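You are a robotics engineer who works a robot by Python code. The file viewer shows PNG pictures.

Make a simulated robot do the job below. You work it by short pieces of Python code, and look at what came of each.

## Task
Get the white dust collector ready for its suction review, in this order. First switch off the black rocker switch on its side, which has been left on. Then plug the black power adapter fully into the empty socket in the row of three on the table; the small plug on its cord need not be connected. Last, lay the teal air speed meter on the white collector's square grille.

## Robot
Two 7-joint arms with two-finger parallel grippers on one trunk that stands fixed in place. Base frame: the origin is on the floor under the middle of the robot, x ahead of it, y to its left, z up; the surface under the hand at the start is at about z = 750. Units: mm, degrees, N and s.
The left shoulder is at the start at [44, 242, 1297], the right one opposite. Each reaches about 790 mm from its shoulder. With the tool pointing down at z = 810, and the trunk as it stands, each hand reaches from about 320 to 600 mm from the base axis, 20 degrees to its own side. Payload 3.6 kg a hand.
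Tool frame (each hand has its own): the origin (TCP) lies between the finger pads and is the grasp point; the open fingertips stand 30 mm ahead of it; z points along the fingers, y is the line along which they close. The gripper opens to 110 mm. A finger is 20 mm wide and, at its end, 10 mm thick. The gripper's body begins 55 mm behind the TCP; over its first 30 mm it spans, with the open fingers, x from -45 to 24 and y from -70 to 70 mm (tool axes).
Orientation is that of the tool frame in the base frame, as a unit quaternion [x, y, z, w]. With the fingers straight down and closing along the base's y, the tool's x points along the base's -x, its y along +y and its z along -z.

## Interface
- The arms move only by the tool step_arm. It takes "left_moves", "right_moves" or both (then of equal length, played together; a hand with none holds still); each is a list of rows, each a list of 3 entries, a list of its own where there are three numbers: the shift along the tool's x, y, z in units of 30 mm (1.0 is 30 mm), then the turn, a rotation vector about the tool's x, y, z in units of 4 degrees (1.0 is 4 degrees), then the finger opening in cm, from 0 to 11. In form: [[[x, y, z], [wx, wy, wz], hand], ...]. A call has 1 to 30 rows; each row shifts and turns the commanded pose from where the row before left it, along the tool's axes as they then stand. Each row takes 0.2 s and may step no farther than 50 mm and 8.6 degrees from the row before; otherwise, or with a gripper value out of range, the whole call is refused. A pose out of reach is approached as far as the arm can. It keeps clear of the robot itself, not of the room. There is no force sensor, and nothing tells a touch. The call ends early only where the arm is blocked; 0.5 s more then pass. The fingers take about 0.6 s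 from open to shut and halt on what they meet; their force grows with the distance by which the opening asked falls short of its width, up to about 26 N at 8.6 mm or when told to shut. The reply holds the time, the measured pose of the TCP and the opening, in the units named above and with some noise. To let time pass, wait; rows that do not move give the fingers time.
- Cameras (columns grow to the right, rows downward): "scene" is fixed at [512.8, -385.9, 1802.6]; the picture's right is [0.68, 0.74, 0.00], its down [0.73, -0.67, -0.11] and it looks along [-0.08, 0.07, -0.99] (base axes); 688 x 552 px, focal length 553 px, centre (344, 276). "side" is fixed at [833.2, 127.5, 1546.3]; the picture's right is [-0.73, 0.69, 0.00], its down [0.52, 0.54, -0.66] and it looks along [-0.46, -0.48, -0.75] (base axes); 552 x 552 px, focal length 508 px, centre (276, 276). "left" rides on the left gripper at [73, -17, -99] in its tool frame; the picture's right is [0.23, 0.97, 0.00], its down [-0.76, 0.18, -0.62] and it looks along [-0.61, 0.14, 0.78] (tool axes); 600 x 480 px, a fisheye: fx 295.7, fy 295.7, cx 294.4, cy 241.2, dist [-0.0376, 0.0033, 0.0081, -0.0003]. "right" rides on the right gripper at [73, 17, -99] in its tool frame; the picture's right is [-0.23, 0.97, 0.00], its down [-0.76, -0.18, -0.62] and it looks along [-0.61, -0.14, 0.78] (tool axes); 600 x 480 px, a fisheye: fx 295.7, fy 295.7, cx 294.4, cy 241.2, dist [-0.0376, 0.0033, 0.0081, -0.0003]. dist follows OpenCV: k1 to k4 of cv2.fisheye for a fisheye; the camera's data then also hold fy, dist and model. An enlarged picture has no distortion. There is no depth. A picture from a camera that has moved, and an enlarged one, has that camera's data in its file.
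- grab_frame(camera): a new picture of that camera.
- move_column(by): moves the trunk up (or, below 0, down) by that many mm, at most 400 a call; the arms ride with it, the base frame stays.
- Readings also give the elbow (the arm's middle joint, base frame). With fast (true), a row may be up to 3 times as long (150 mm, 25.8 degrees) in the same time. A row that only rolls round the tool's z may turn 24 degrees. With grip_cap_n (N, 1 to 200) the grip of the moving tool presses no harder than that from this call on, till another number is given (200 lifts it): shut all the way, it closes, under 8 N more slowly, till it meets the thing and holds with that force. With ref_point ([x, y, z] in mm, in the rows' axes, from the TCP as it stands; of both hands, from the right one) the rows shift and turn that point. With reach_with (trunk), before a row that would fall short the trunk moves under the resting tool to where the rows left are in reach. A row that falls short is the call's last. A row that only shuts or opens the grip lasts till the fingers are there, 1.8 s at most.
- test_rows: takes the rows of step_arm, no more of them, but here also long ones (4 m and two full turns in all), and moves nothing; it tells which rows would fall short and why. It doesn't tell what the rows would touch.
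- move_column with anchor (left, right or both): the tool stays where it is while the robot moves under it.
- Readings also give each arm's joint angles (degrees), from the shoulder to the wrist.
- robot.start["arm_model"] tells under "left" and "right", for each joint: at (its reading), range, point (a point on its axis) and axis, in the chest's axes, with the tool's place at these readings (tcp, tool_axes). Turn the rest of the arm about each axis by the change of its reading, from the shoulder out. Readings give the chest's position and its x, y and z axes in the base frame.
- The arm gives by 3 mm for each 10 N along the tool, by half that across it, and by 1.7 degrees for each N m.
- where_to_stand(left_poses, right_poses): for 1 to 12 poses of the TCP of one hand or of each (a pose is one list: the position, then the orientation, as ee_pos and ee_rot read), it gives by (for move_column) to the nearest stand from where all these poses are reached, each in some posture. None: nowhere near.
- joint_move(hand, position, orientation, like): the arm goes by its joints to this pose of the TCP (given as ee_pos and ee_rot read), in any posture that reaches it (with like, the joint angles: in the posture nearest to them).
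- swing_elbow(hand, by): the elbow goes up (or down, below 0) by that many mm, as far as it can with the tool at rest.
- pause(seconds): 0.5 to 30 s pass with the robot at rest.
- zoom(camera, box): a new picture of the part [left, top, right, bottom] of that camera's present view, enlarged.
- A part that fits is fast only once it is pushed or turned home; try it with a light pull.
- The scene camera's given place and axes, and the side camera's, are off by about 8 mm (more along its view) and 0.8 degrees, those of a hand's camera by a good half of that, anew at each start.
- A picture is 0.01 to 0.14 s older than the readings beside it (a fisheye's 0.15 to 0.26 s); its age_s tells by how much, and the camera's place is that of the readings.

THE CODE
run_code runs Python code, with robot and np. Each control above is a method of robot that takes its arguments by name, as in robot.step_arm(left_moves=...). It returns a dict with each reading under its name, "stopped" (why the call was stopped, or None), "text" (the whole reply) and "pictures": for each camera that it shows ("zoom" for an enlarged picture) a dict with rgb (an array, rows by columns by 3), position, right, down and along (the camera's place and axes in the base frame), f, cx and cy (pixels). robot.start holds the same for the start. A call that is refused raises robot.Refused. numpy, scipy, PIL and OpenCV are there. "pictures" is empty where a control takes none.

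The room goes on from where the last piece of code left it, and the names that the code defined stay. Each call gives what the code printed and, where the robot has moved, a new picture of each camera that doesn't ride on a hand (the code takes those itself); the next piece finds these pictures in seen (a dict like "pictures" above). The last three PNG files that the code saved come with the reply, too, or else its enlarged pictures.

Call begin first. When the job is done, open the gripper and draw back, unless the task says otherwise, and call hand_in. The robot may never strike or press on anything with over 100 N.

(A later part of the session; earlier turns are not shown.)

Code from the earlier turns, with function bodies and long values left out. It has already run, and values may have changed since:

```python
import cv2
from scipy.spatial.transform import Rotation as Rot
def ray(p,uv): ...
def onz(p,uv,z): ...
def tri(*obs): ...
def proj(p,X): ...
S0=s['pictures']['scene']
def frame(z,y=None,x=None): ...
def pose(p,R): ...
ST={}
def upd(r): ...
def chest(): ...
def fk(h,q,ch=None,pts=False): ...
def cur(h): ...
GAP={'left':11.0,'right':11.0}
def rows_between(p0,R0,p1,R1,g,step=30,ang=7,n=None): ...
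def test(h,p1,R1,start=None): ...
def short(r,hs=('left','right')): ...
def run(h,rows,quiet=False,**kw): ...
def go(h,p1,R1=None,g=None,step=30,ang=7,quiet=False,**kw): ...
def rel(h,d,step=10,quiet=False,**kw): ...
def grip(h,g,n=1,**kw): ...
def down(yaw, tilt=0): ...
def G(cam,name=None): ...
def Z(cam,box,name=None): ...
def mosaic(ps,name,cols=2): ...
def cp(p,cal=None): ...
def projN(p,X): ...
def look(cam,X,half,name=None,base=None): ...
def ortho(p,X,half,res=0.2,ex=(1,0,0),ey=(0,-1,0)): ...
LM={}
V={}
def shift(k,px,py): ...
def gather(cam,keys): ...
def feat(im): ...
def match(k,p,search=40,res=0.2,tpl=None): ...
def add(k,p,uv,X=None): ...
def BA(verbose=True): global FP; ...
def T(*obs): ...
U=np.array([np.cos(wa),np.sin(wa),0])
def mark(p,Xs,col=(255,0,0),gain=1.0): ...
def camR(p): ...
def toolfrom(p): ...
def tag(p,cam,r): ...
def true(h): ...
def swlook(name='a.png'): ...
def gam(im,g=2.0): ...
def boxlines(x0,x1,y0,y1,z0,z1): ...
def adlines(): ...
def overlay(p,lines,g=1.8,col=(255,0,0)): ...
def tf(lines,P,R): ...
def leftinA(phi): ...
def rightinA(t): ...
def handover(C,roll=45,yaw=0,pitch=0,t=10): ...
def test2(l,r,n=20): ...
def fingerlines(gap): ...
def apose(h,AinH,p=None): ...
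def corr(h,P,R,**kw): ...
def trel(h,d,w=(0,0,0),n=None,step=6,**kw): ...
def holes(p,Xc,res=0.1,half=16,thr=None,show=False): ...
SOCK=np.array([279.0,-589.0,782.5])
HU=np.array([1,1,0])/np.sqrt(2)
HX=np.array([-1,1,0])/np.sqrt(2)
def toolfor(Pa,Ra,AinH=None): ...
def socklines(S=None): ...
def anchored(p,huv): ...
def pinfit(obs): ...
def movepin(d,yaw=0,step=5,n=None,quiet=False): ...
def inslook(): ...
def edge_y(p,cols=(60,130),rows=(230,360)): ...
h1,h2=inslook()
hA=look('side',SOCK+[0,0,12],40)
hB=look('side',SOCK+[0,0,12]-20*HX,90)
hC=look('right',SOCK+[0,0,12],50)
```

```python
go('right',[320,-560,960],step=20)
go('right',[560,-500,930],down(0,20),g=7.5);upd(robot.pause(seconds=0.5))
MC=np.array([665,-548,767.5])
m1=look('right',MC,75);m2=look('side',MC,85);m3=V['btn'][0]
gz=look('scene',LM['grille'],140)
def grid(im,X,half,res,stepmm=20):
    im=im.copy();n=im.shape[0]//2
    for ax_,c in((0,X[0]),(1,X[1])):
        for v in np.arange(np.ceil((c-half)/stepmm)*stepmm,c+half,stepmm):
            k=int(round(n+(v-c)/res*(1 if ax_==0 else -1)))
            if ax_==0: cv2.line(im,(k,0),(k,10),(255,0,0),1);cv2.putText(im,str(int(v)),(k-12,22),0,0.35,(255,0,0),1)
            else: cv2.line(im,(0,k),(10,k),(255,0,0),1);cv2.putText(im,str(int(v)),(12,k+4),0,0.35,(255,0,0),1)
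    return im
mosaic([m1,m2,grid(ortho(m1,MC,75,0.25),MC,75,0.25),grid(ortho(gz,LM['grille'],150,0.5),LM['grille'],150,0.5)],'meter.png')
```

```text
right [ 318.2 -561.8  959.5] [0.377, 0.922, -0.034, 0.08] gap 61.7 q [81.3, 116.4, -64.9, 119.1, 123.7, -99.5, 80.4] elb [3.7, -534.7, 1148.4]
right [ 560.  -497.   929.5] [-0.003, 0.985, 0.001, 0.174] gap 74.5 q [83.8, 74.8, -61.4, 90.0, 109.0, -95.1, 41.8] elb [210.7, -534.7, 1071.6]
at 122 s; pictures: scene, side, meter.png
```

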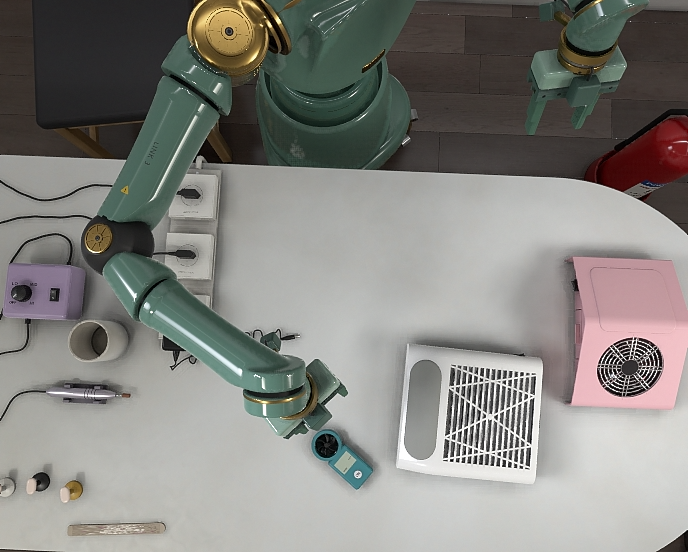

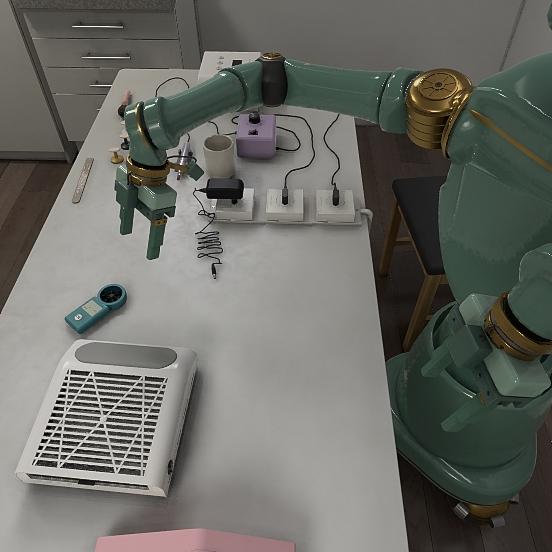

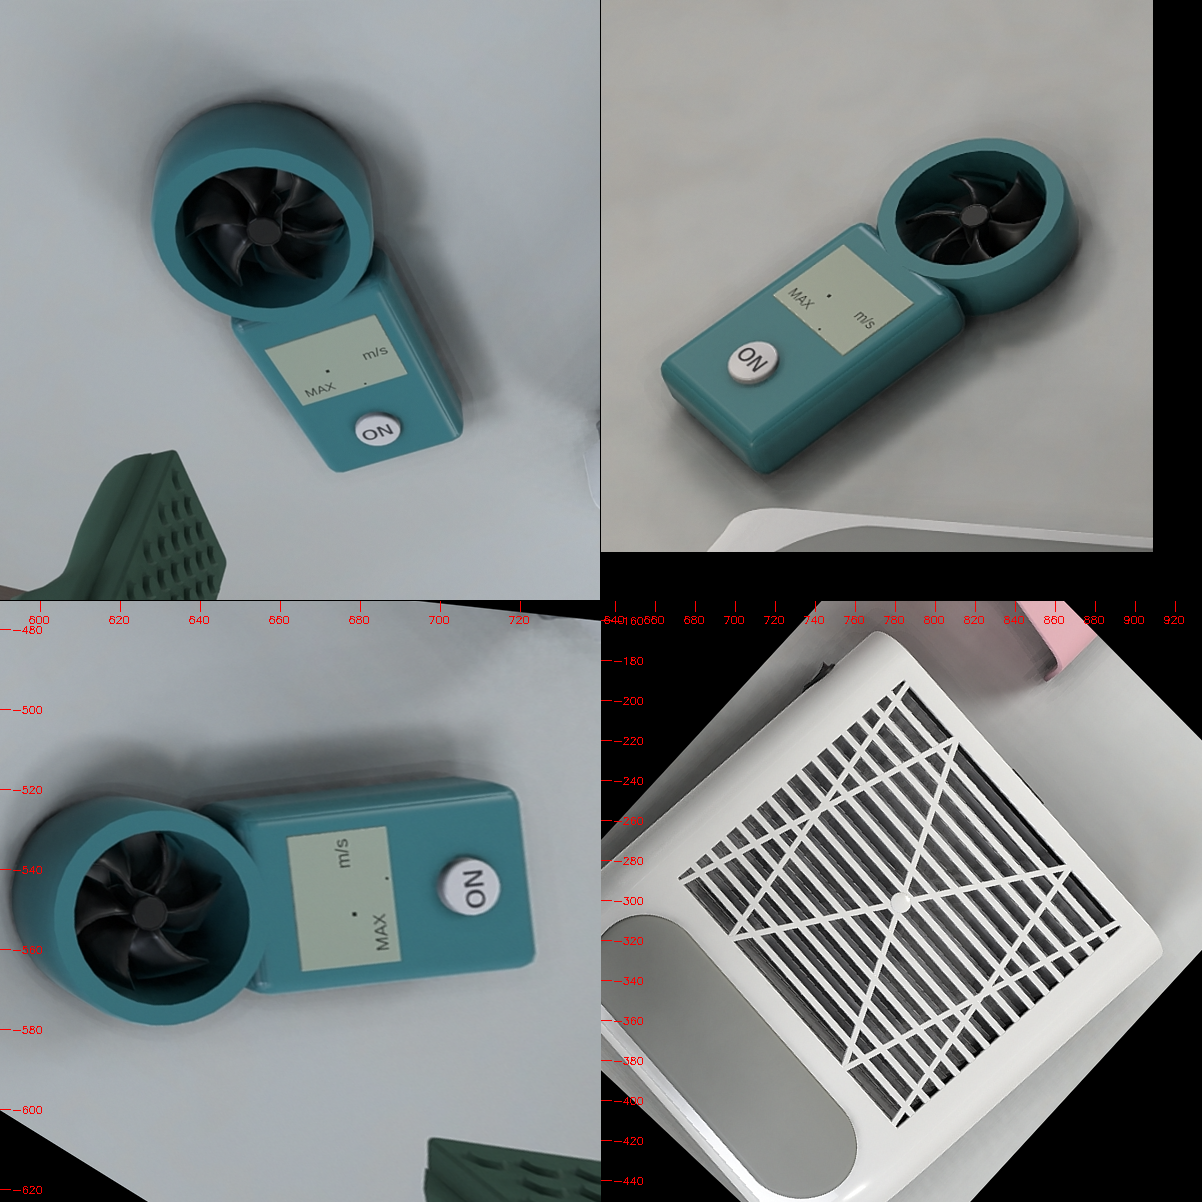

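```python
gs=look('side',LM['grille'],130)
def planar(X,pa,pb,half=10):
    Tt=feat(ortho(pa,X,half+4))[20:-20,20:-20];I=feat(ortho(pb,X,half+8));M=cv2.matchTemplate(I,Tt,cv2.TM_CCOEFF_NORMED);_,sc,_,(x,y)=cv2.minMaxLoc(M);c=(M.shape[0]-1)/2
    return T((pa,proj(cp(pa),X)),(pb,proj(cp(pb),np.array(X)+[(x-c)*.2,-(y-c)*.2,0]))),sc
for X in([810,-222,816],[866,-285,816],[756,-383,816],[699,-318,816],[745,-256,816],[822,-350,816],[783,-301,816]): print(X,planar(np.array(X,float),gz,gs))
md=np.array([np.cos(np.radians(5.3)),np.sin(np.radians(5.3)),0]);Mg=np.array([678,-547.3,750.])
for tilt in(0,10,20,30):
    Rm=down(5.3,tilt);Pm=Mg+[0,0,9]-Rm.apply([0,0,24])
    Pp=Pm+(np.array([783,-301,816])-[663.5,-548.7,750])
    print(tilt,Pm,Pp,robot.where_to_stand(right_poses=[pose(Pm,Rm)])['text'],robot.where_to_stand(right_poses=[pose(Pp,Rm),pose(Pp+[0,0,40],Rm)])['text'],test('right',Pm,Rm)[:80])
```

```text
[810, -222, 816] ((array([ 812.25, -221.21,  810.07]), [0.5, 0.5]), 0.8558984398841858)
[866, -285, 816] ((array([ 868.58, -284.64,  810.44]), [0.6, 0.6]), 0.854646623134613)
[756, -383, 816] ((array([ 755.4 , -383.25,  820.47]), [0.5, 0.5]), 0.9221612215042114)
[699, -318, 816] ((array([ 698.7 , -318.57,  820.29]), [0.6, 0.6]), 0.8913251757621765)
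[745, -256, 816] ((array([ 745.68, -256.08,  814.96]), [0.5, 0.5]), 0.8990665078163147)
[822, -350, 816] ((array([ 822.56, -350.19,  815.83]), [0.5, 0.5]), 0.895909309387207)
[783, -301, 816] ((array([ 783.69, -301.19,  815.46]), [0.5, 0.5]), 0.8815451860427856)
0 [ 678.  -547.3  783. ] [ 797.5 -299.6  849. ] by: None by: None right hand would fall short: row 4, 5 (row 4: the arm is stretched; short by 15.
10 [ 673.85 -547.68  782.64] [ 793.35 -299.98  848.64] by: -200.0 by: None right hand would fall short: row 5 (row 5: the arm is stretched; short by 29.0 m
20 [ 669.83 -548.06  781.55] [ 789.33 -300.36  847.55] by: -200.0 by: -200.0 every row is in reach
30 [ 666.05 -548.41  779.78] [ 785.55 -300.71  845.78] by: -200.0 by: -200.0 every row is in reach
at 122 s; pictures: scene, side, 441_zoom.png
```

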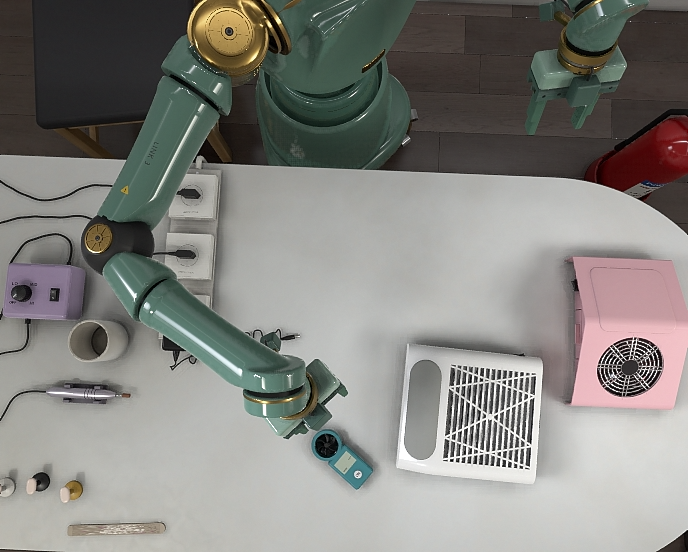

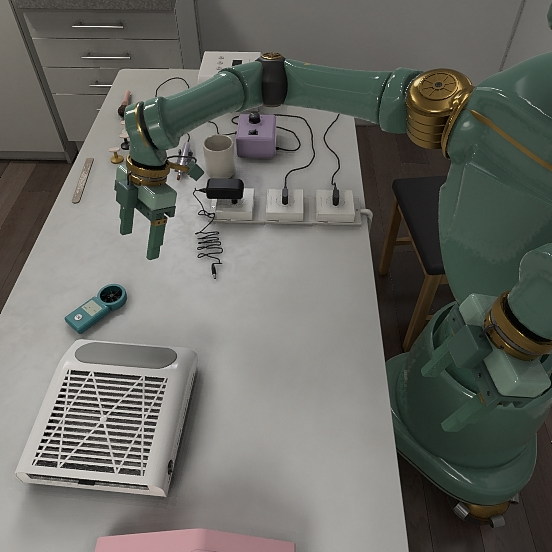

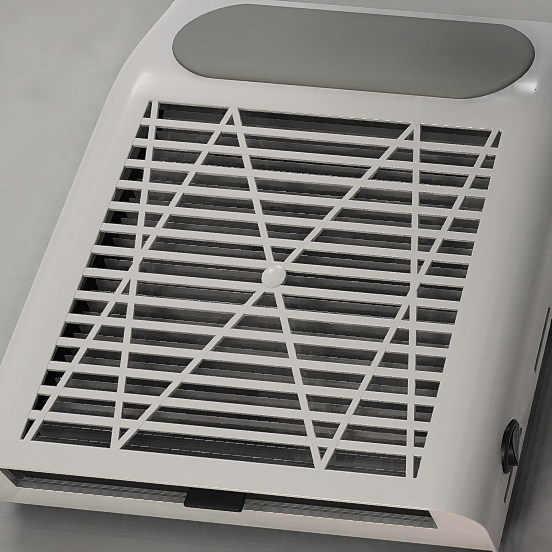

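```python
Rm=down(5.3,25);Pm=Mg+[0,0,13]-Rm.apply([0,0,24])
print(Pm,test('right',Pm+[0,0,35],Rm),test('right',Pm,Rm))
GAP['right']=6.6
corr('right',Pm+[0,0,35],Rm,step=18);upd(robot.pause(seconds=0.5))
RM=Rot.from_euler('z',5.3,degrees=True)
def mlines():
    t=np.linspace(0,2*np.pi,17);P=[np.array([-48+26.5*np.cos(a),26.5*np.sin(a),19]) for a in t]
    return boxlines(-28,45,-22.5,22.5,0,17.5)+list(zip(P[:-1],P[1:]))
pt,Rt=true('right');print(pt-Pm,(Rm.inv()*Rt).as_rotvec(degrees=True))
m1=look('right',Mg+[-10,0,15],70);m2=look('side',Mg+[-10,0,25],85)
mosaic([overlay(p,tf(mlines(),Mg,RM)+tf(fingerlines(66),pt-[0,0,35],Rt),1.2) for p in(m1,m2)],'m_pre.png')
```

```text
[ 667.9  -548.24  784.75] every row is in reach every row is in reach
right [ 668.  -549.7  823. ] [-0.044, 0.976, 0.01, 0.213] gap 65.6 q [80.5, 49.6, -57.2, 40.1, 99.2, -75.8, 0.6] elb [313.5, -465.7, 1015.4]
[ 0.21 -1.17 37.23] [0.01 0.18 0.09]
at 125 s; pictures: scene, side, m_pre.png
```

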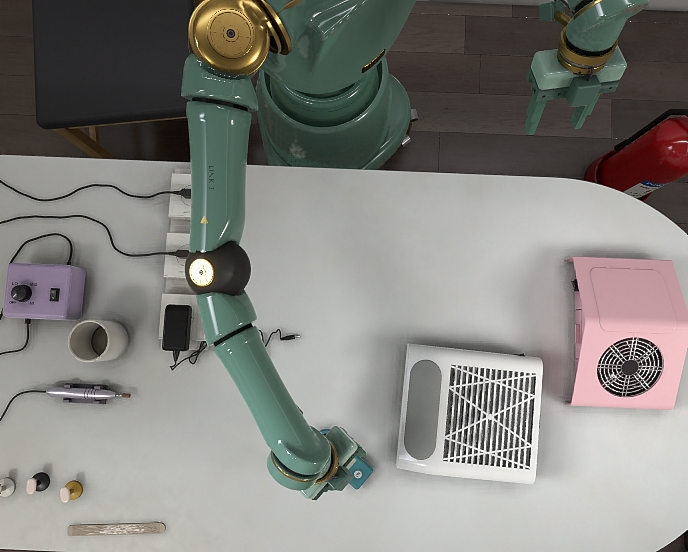

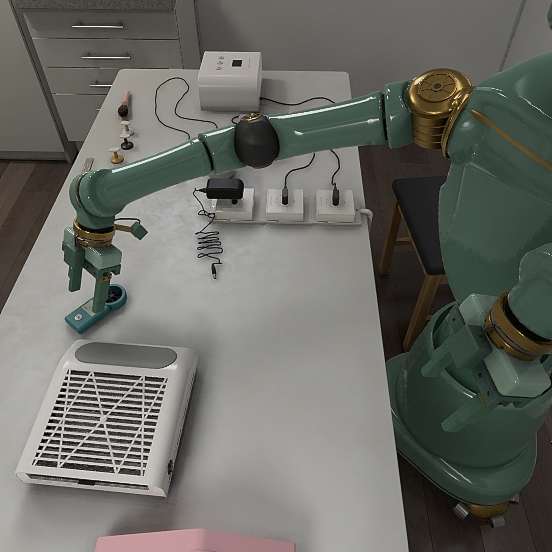

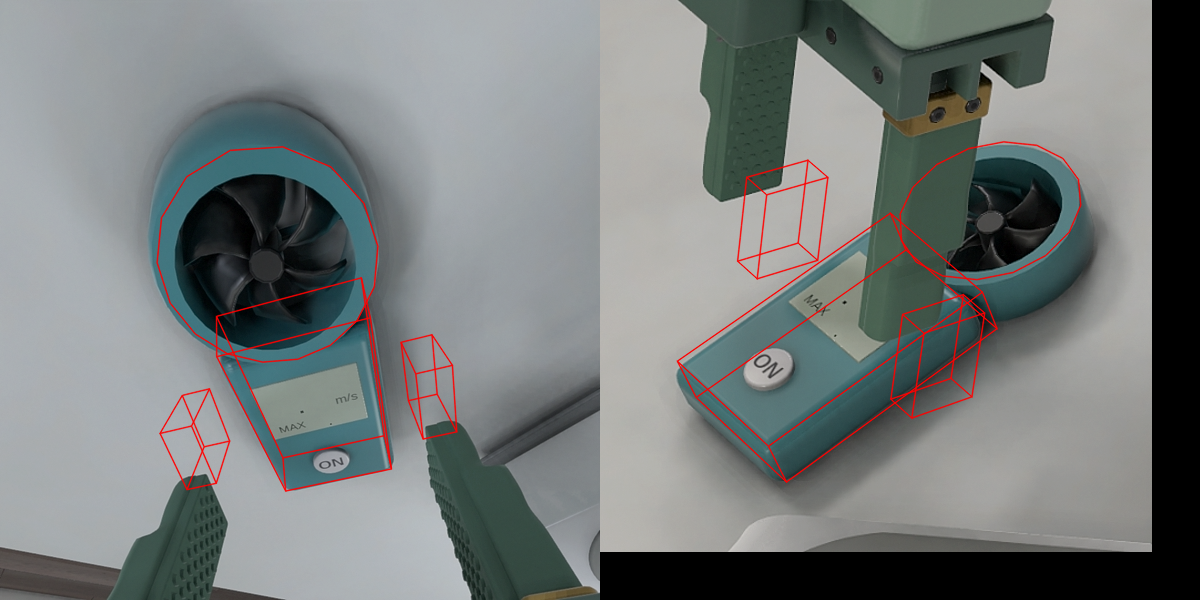

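```python
rel('right',[0,0.5,-36.5],step=7);upd(robot.pause(seconds=0.5))
pt,Rt=true('right');print(pt-Pm)
m0=look('side',Mg+[-10,0,15],70)
grip('right',5.2);grip('right',0,n=4,grip_cap_n=18);upd(robot.pause(seconds=0.5))
pt,Rt=true('right');MinR=(Rt.inv().apply(Mg-pt),Rt.inv()*RM);print(pt-Pm)
m1=look('right',Mg+[-10,0,15],70);m2=look('side',Mg+[-10,0,15],70)
mosaic([overlay(p,tf(mlines(),Mg,RM),1.2) for p in(m0,m1,m2)],'m_grip.png',3)
```

```text
right [ 670.  -547.7  785.1] [-0.044, 0.976, 0.011, 0.214] gap 65.6 q [78.0, 46.4, -56.3, 34.4, 98.2, -70.9, -4.7] elb [325.0, -450.3, 1001.0]
[ 1.71  0.44 -0.78]
right [ 670.5 -547.6  785.3] [-0.044, 0.976, 0.011, 0.214] gap 51.7 q [78.2, 46.1, -56.3, 33.9, 98.2, -71.0, -4.9] elb [325.4, -450.7, 1005.0]
right [ 670.4 -548.1  785.2] [-0.042, 0.976, 0.01, 0.214] gap 47.7 q [78.2, 46.1, -56.2, 33.7, 98.2, -71.1, -5.1] elb [325.4, -450.7, 1005.0]
[ 0.7  -0.45 -0.25]
at 129 s; pictures: scene, side, m_grip.png
```

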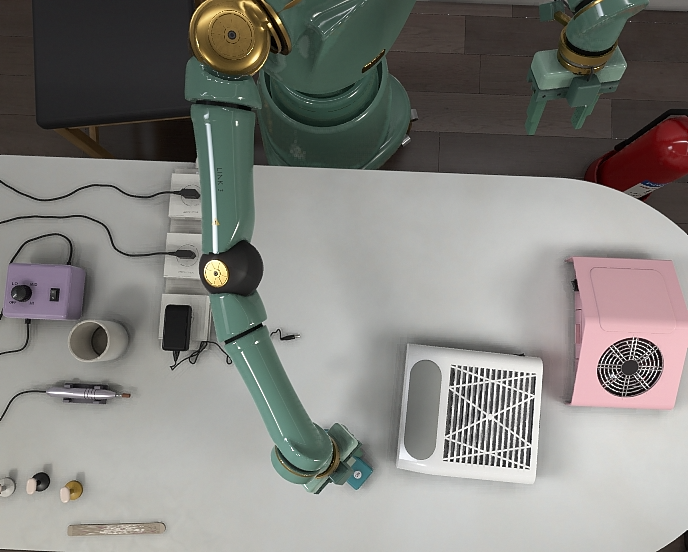

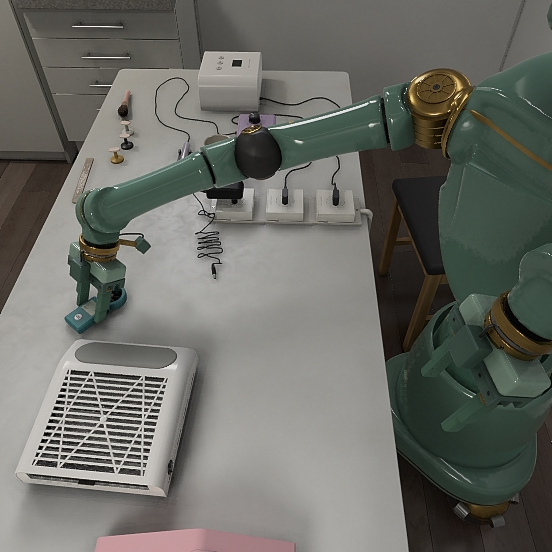

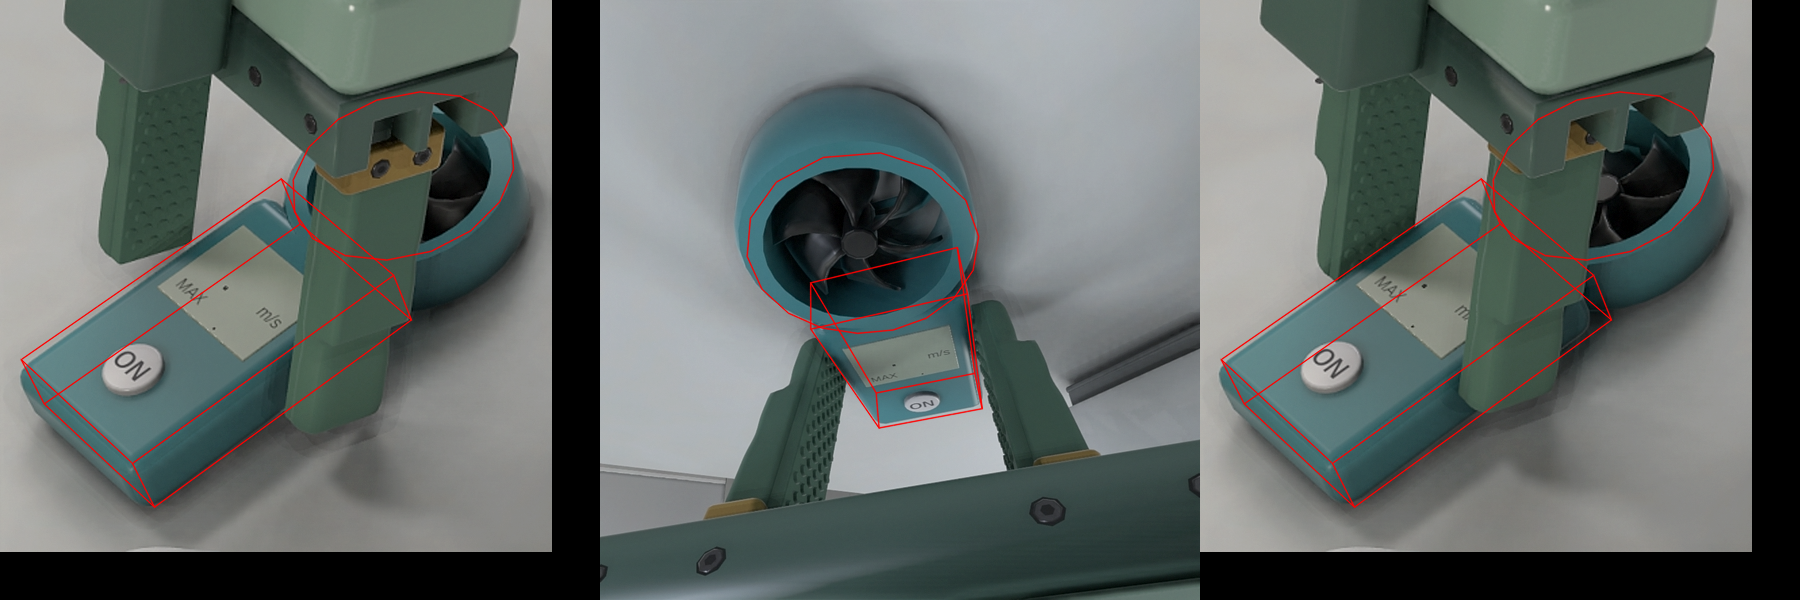

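```python
rel('right',[0,0,30],step=6,quiet=True);rel('right',[0,0,100],step=14)
go('left',[560,100,970],down(-30,35))
go('right',[680,-430,915],Rm,step=15)
rr=upd(robot.move_column(by=-190,anchor='both'));short(rr);print(ST['chest position'])
Pq,Rq=apose('right',MinR);print(Pq)
m1=look('right',Pq+[-10,0,15],70);m2=look('side',Pq+[-10,0,15],70)
mosaic([overlay(p,tf(mlines(),Pq,Rq),1.2) for p in(m1,m2)],'m_lift.png',2)
```

```text
right [ 668.3 -549.2  916. ] [-0.043, 0.976, 0.01, 0.214] gap 47.7 q [90.4, 52.9, -58.2, 46.0, 102.8, -89.4, 9.9] elb [313.1, -477.1, 1054.8]
left [560.4 100.2 971. ] [0.248, 0.922, -0.075, 0.288] gap 60.4 q [118.9, 40.3, -100.3, 115.4, 93.1, -71.9, 71.6] elb [352.3, 420.2, 1150.1]
right [ 679.7 -428.   915.6] [-0.044, 0.976, 0.01, 0.215] gap 47.7 q [89.1, 52.0, -63.7, 68.2, 99.1, -89.7, 34.4] elb [317.7, -470.5, 1046.4]
left [560.9 101.2 972.2] [0.247, 0.922, -0.074, 0.288] gap 60.4 q [158.4, 41.0, -88.3, 116.1, 130.4, -93.0, 77.4] elb [392.7, 426.2, 1056.3]
right [ 680.1 -428.9  914.8] [-0.043, 0.975, 0.007, 0.216] gap 47.7 q [124.8, 60.5, -61.0, 83.0, 124.2, -124.2, 58.0] elb [368.2, -501.2, 928.4]
[177.5, 0.1, 906.7]
[ 689.11 -427.06  879.51]
at 139 s; pictures: scene, side, m_lift.png
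```

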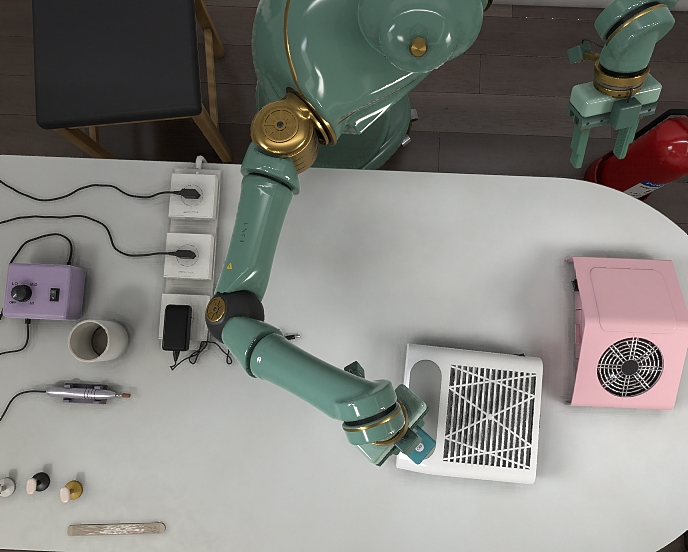

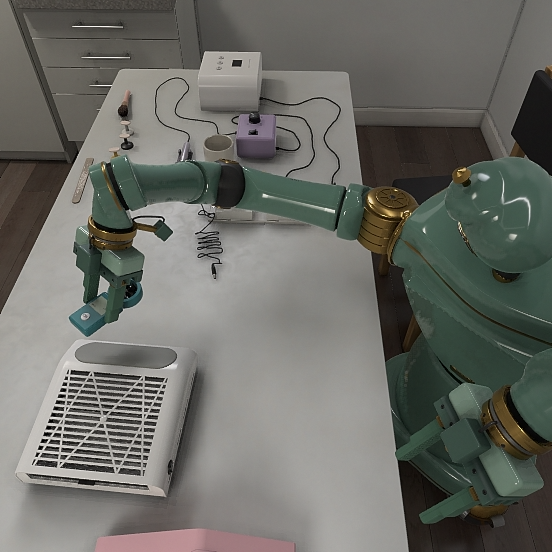

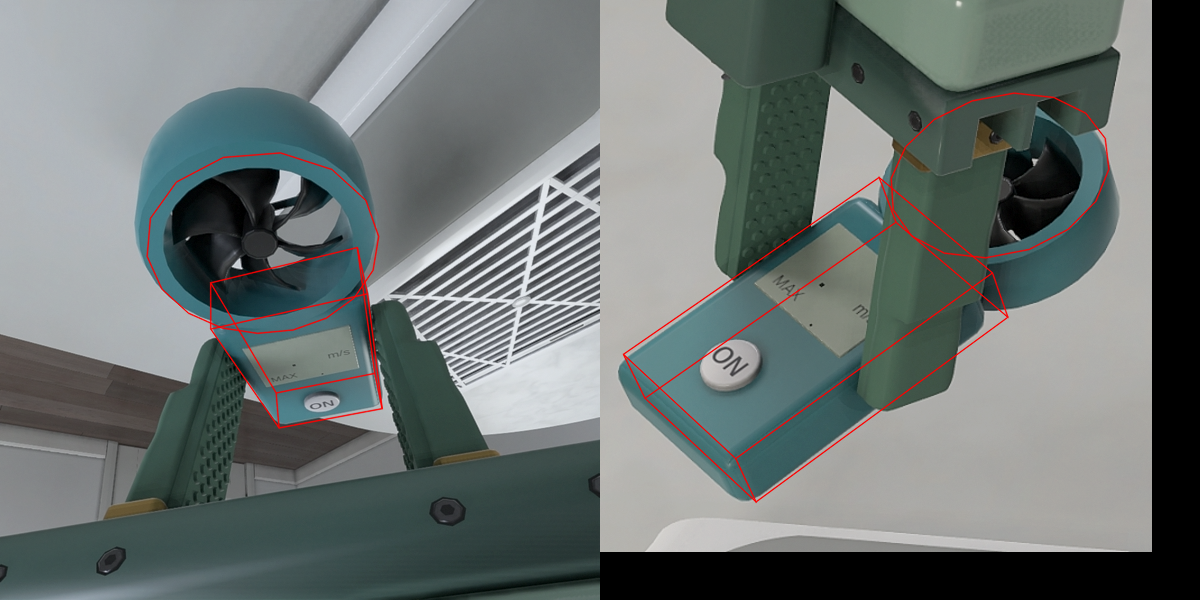

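```python
GC=np.array([783.7,-301.2,815.5]);sl=np.radians(3.85)
Rsl=Rot.from_rotvec(np.cross([0,0,1],U)*sl);print('normal',Rsl.apply([0,0,1]))
RMp=Rsl*Rot.from_euler('z',0,degrees=True);Mp=GC+RMp.apply([13,0,0])
Pp,Rp=toolfor(Mp,RMp,MinR)
for dz in(45,8,-3): print(dz,test('right',Pp+[0,0,dz],Rp)[:200])
corr('right',Pp+[0,0,45],Rp,step=14)
corr('right',Pp+[0,0,8],Rp,step=8);upd(robot.pause(seconds=0.5))
Pq,Rq=apose('right',MinR);print(Pq-Mp,(RMp.inv()*Rq).as_rotvec(degrees=True))
m1=look('right',Pq+[-10,0,10],80);m2=look('side',Pq+[-10,0,10],90);m3=look('scene',GC,130)
mosaic([m1,m2,m3],'m_above.png',2)
```

```text
normal [0.05 0.04 1.  ]
45 every row is in reach
8 every row is in reach
-3 every row is in reach
right [ 790.1 -298.1  895.2] [-0.006, 0.981, -0.02, 0.19] gap 47.7 q [127.3, 30.8, -66.7, 57.4, 110.4, -120.4, 62.8] elb [470.5, -377.8, 945.2]
right [ 791.4 -300.8  858.2] [-0.002, 0.982, -0.017, 0.187] gap 47.7 q [122.8, 32.9, -66.7, 61.2, 107.4, -116.3, 62.6] elb [471.9, -387.7, 927.5]
[ 2.01 -0.8   6.4 ] [ 0.45  0.4  -0.05]
at 144 s; pictures: scene, side, m_above.png
```

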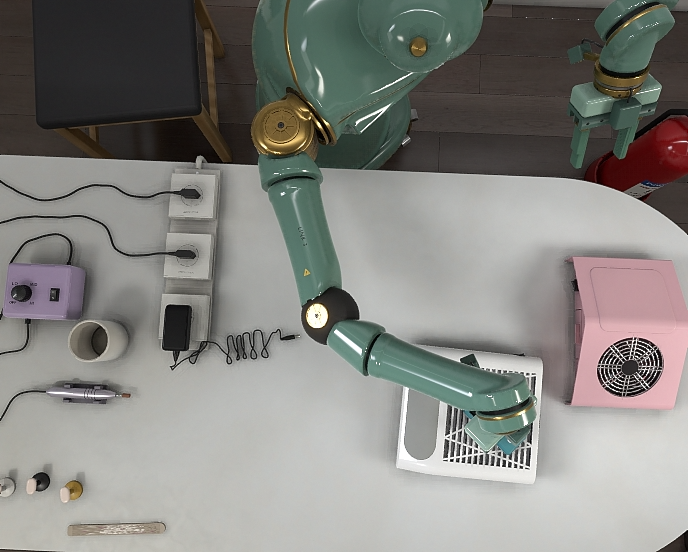

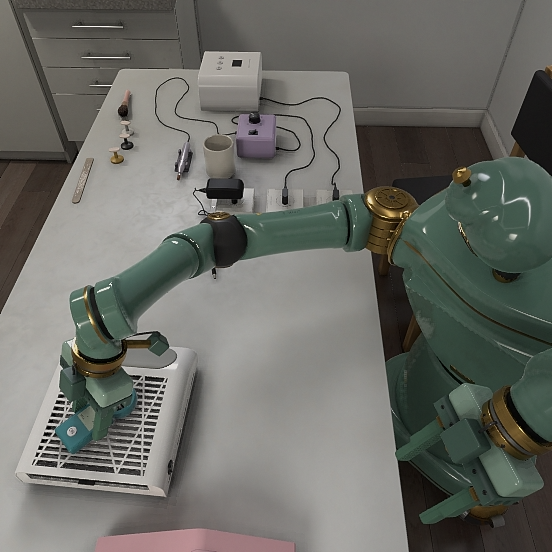

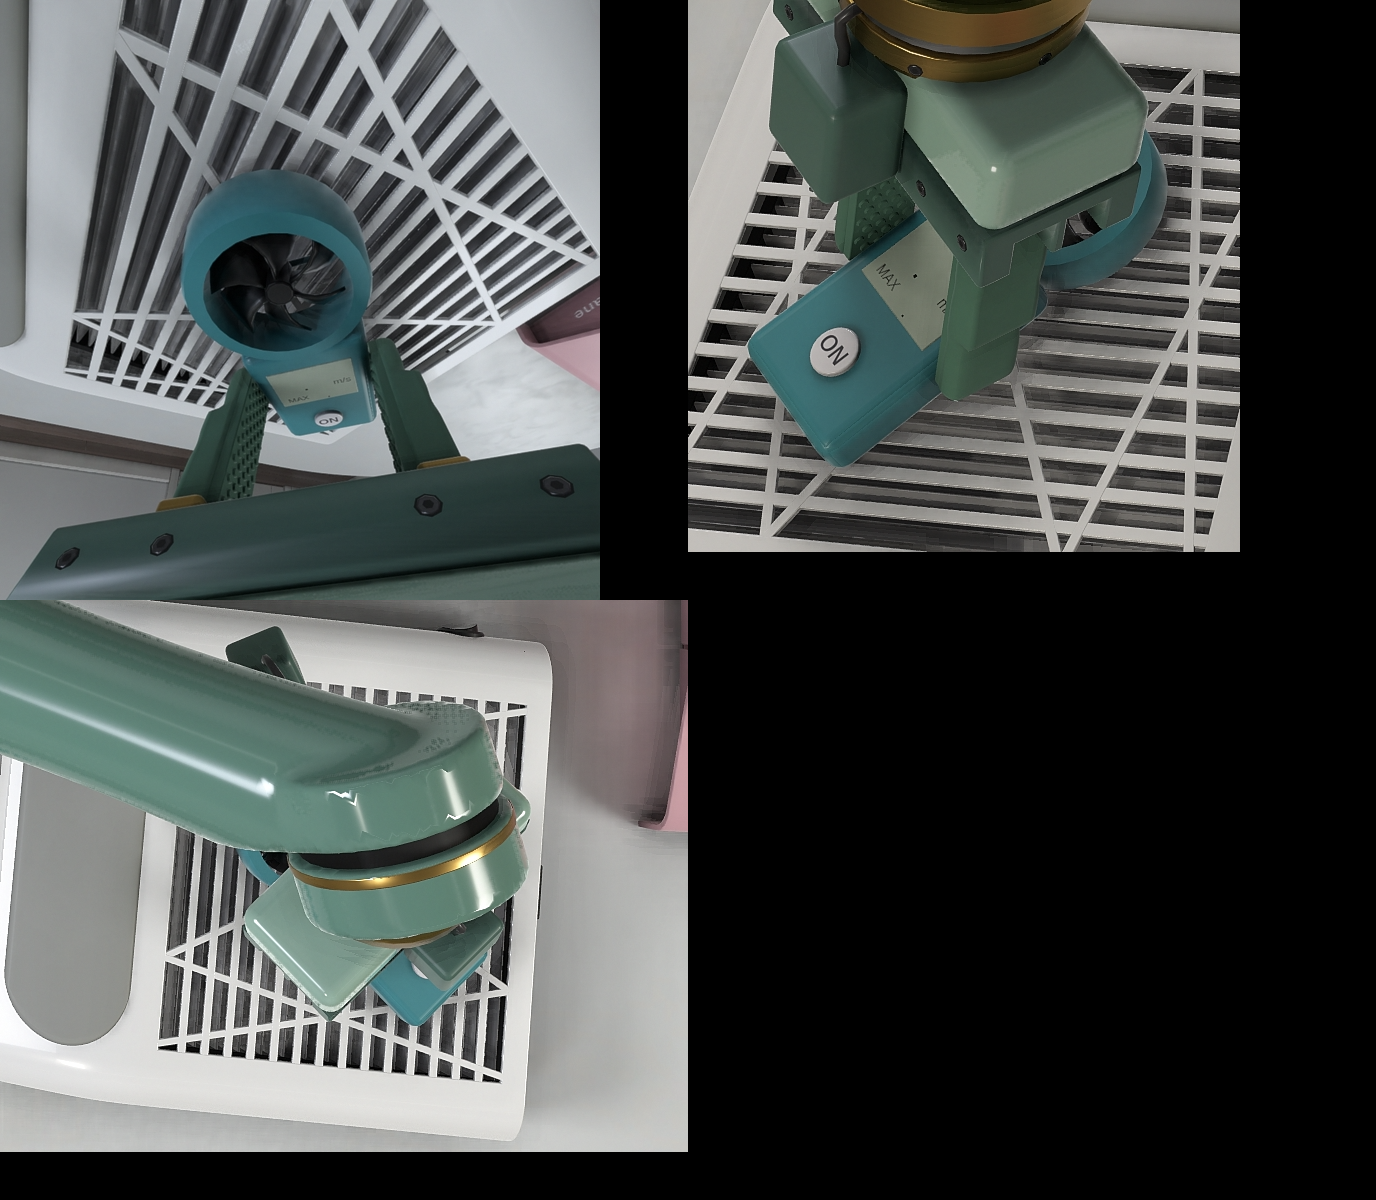

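```python
Xb=Pq+Rq.apply([29,0,19]);uv=proj(cp(G('side')),Xb);box=[uv[0]-24,uv[1]-24,uv[0]+24,uv[1]+24]
pa=Z('side',box);c=np.round(proj(cp(pa),Xb)).astype(int)
Tt=feat(pa['rgb'])[c[1]-70:c[1]+70,c[0]-70:c[0]+70]
dv=proj(cp(pa),Xb-[0,0,1])-proj(cp(pa),Xb)
def track():
    p=Z('side',box);M=cv2.matchTemplate(feat(p['rgb']),Tt,cv2.TM_CCOEFF_NORMED);_,sc,_,(x,y)=cv2.minMaxLoc(M)
    sx=(M[y,x-1]-M[y,x+1])/(2*(M[y,x-1]-2*M[y,x]+M[y,x+1]));sy=(M[y-1,x]-M[y+1,x])/(2*(M[y-1,x]-2*M[y,x]+M[y+1,x]))
    d=np.array([x+sx+70,y+sy+70])-c;return d@dv/(dv@dv),sc,p
tot=0;last=0
for i in range(7):
    rel('right',[0,0,-1.5],quiet=True);upd(robot.pause(seconds=0.5));tot+=1.5
    d,sc,p=track();print(tot,round(d,2),round(sc,2),ST['right_ee_pos'])
    if d-last<0.6 and tot>3: break
    last=d
mosaic([pa,p],'m_down.png')
```

```text
1.5 2.35 0.99 [791.0, -301.4, 856.7]
3.0 3.37 0.99 [789.0, -301.5, 855.0]
4.5 4.59 1.0 [788.6, -302.3, 853.5]
6.0 5.06 1.0 [789.8, -302.6, 852.6]
at 149 s; pictures: scene, side, m_down.png
```

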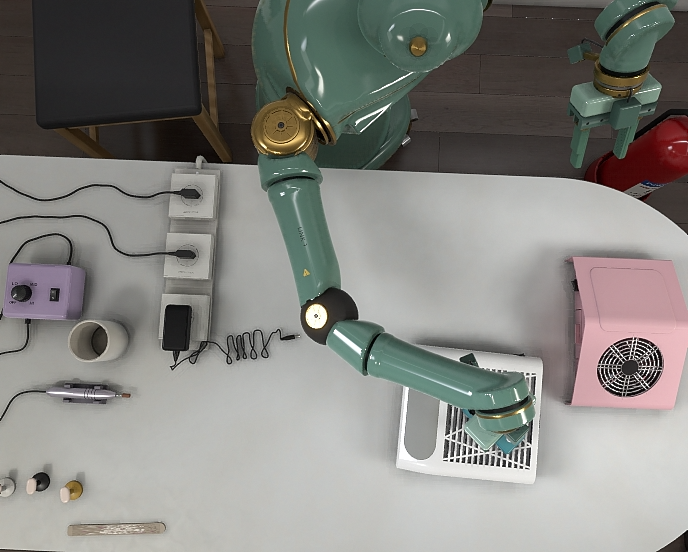

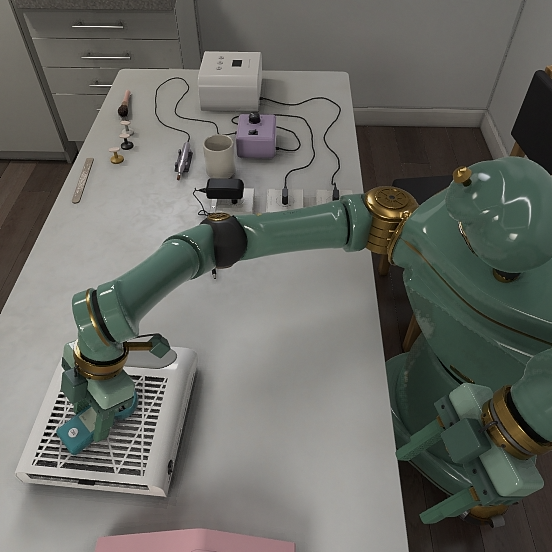

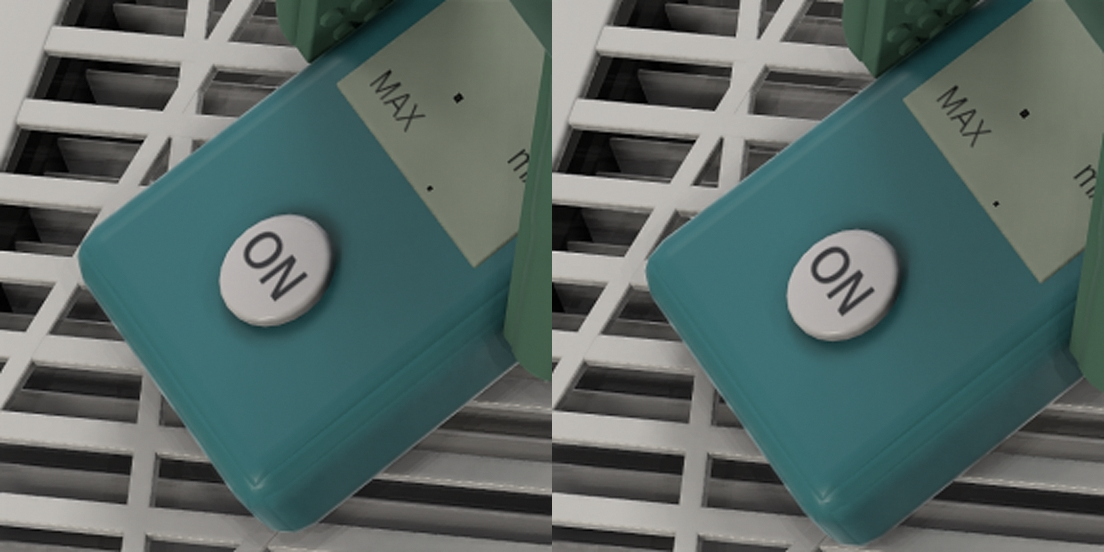

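```python
for i in range(2):
    rel('right',[0,0,-1.2],quiet=True);upd(robot.pause(seconds=0.5));tot+=1.2
    d,sc,p=track();print(tot,round(d,2),round(sc,2),ST['right_ee_pos'],apose('right',MinR)[0]-Mp)
mosaic([pa,p],'m_down2.png')
```

```text
7.2 5.46 1.0 [790.2, -302.4, 852.3] [ 0.32 -1.5   2.39]
8.4 5.66 0.99 [789.9, -302.3, 852.3] [-0.   -1.36  2.4 ]
at 150 s; pictures: scene, side, m_down2.png
```

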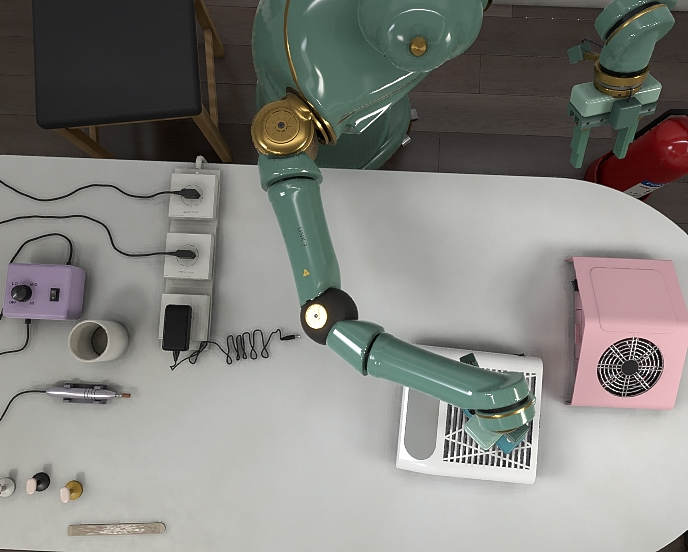

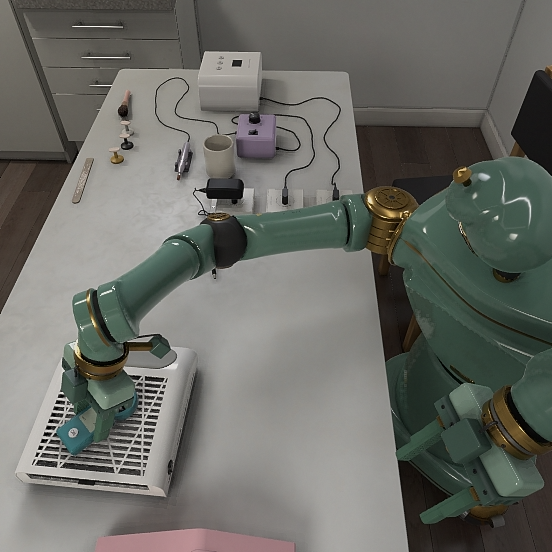

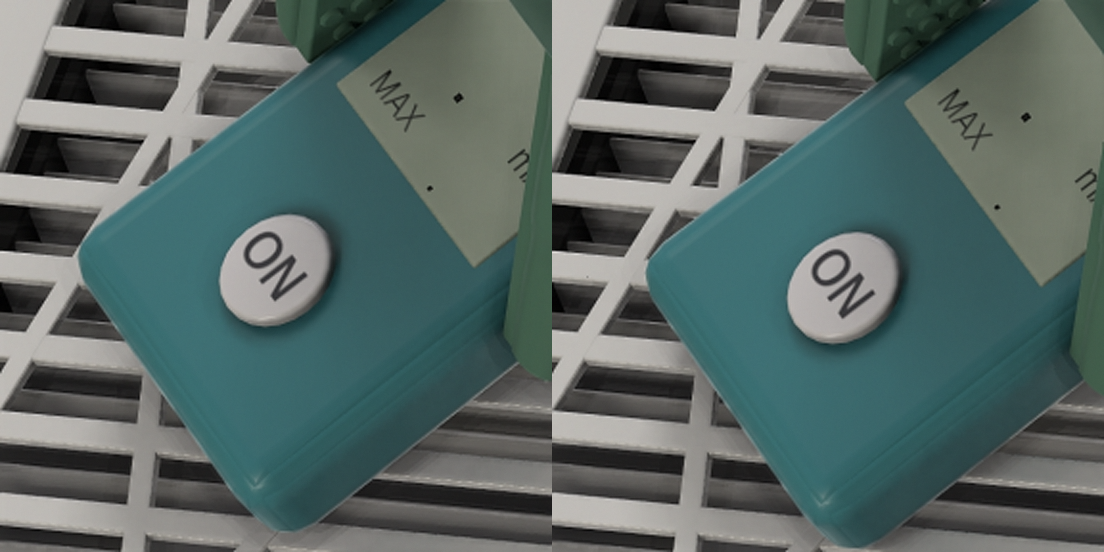

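```python
rel('right',[0,0,2],quiet=True)
grip('right',5.4,n=2,grip_cap_n=200);grip('right',7.0,n=2)
print(track()[:2])
rel('right',[-8,0,40],step=8);rel('right',[-50,0,50],step=18);upd(robot.pause(seconds=1))
d,sc,p=track();print(d,sc)
m1=look('right',GC,90);m2=look('side',GC,130)
mosaic([m1,m2],'m_rel.png')
```

```text
right [ 789.6 -302.   850.7] [-0.003, 0.982, -0.02, 0.188] gap 54.4 q [121.8, 33.5, -66.7, 62.5, 106.6, -115.6, 62.7] elb [469.1, -389.5, 920.6]
right [ 789.8 -302.   850.9] [-0.003, 0.982, -0.02, 0.187] gap 70.3 q [121.9, 33.5, -66.7, 62.3, 106.7, -115.6, 62.6] elb [467.5, -391.2, 921.1]
(np.float64(5.533195944338402), 0.9976481795310974)
right [ 781.3 -301.9  891.4] [-0.003, 0.982, -0.02, 0.187] gap 70.3 q [126.5, 32.7, -66.6, 60.7, 111.4, -121.3, 65.0] elb [465.3, -388.6, 941.5]
right [ 731.9 -302.7  941.7] [-0.003, 0.982, -0.02, 0.188] gap 70.3 q [133.1, 38.7, -69.5, 72.0, 124.6, -130.7, 77.2] elb [445.7, -413.4, 968.9]
5.525844748249872 0.9962610602378845
at 156 s; pictures: scene, side, m_rel.png
```

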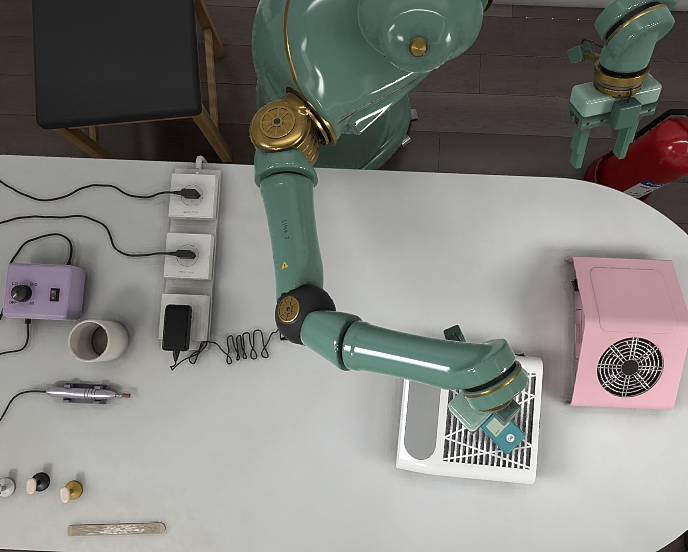

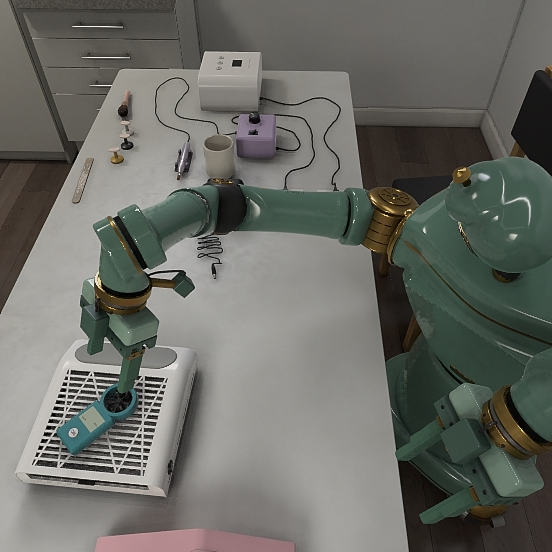

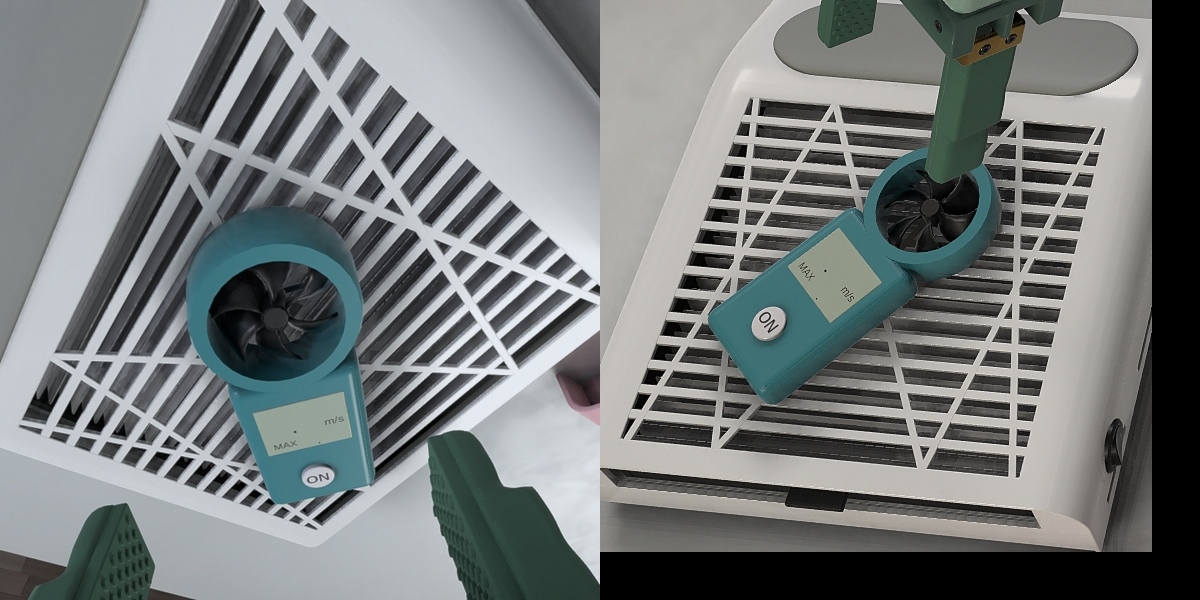

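```python
go('right',[640,-320,980],down(0,25),g=11,step=20)
rr=upd(robot.move_column(by=250,anchor='both'));short(rr)
go('right',[470,-330,1080],down(0,15),step=25)
go('left',[470,100,1080],down(-20,20),g=11,step=25)
upd(robot.pause(seconds=5))
print('meter',track()[:2])
f1=look('side',SOCK+[0,0,12],40);print('plug edge',edge_y(f1))
f2=look('side',LM['O'],40);f3=look('scene',GC,150);f4=look('scene',SOCK,110)
mosaic([f1,f2,f3,f4],'final.png')
fs=G('scene');mosaic([S0,fs],'before_after.png')
```

```text
right [ 641.6 -317.4  979. ] [0.003, 0.976, -0.004, 0.217] gap 110.1 q [142.0, 53.2, -73.0, 93.9, 138.8, -133.7, 90.1] elb [383.1, -475.7, 986.6]
left [558.8 101.1 971. ] [0.248, 0.922, -0.075, 0.288] gap 60.4 q [108.9, 38.2, -104.5, 110.4, 83.2, -64.5, 69.6] elb [345.9, 412.6, 1179.6]
right [ 640.8 -318.5  978.6] [0.003, 0.976, -0.003, 0.215] gap 110.1 q [89.5, 48.5, -72.9, 85.3, 95.2, -93.3, 63.8] elb [308.9, -457.6, 1115.0]
right [ 469.  -329.5 1079.8] [0.0, 0.991, 0.004, 0.133] gap 110.1 q [106.7, 68.8, -75.0, 117.0, 131.1, -119.8, 88.5] elb [219.4, -520.9, 1170.2]
left [ 470.5   99.7 1082.3] [0.17, 0.969, -0.032, 0.175] gap 110.3 q [131.4, 34.9, -104.1, 117.6, 121.3, -85.9, 87.0] elb [321.4, 397.4, 1280.7]
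meter (np.float64(5.526736675585337), 0.9962959885597229)
plug edge 318.72916148665104
at 171 s; pictures: scene, side, final.png, before_after.png
```

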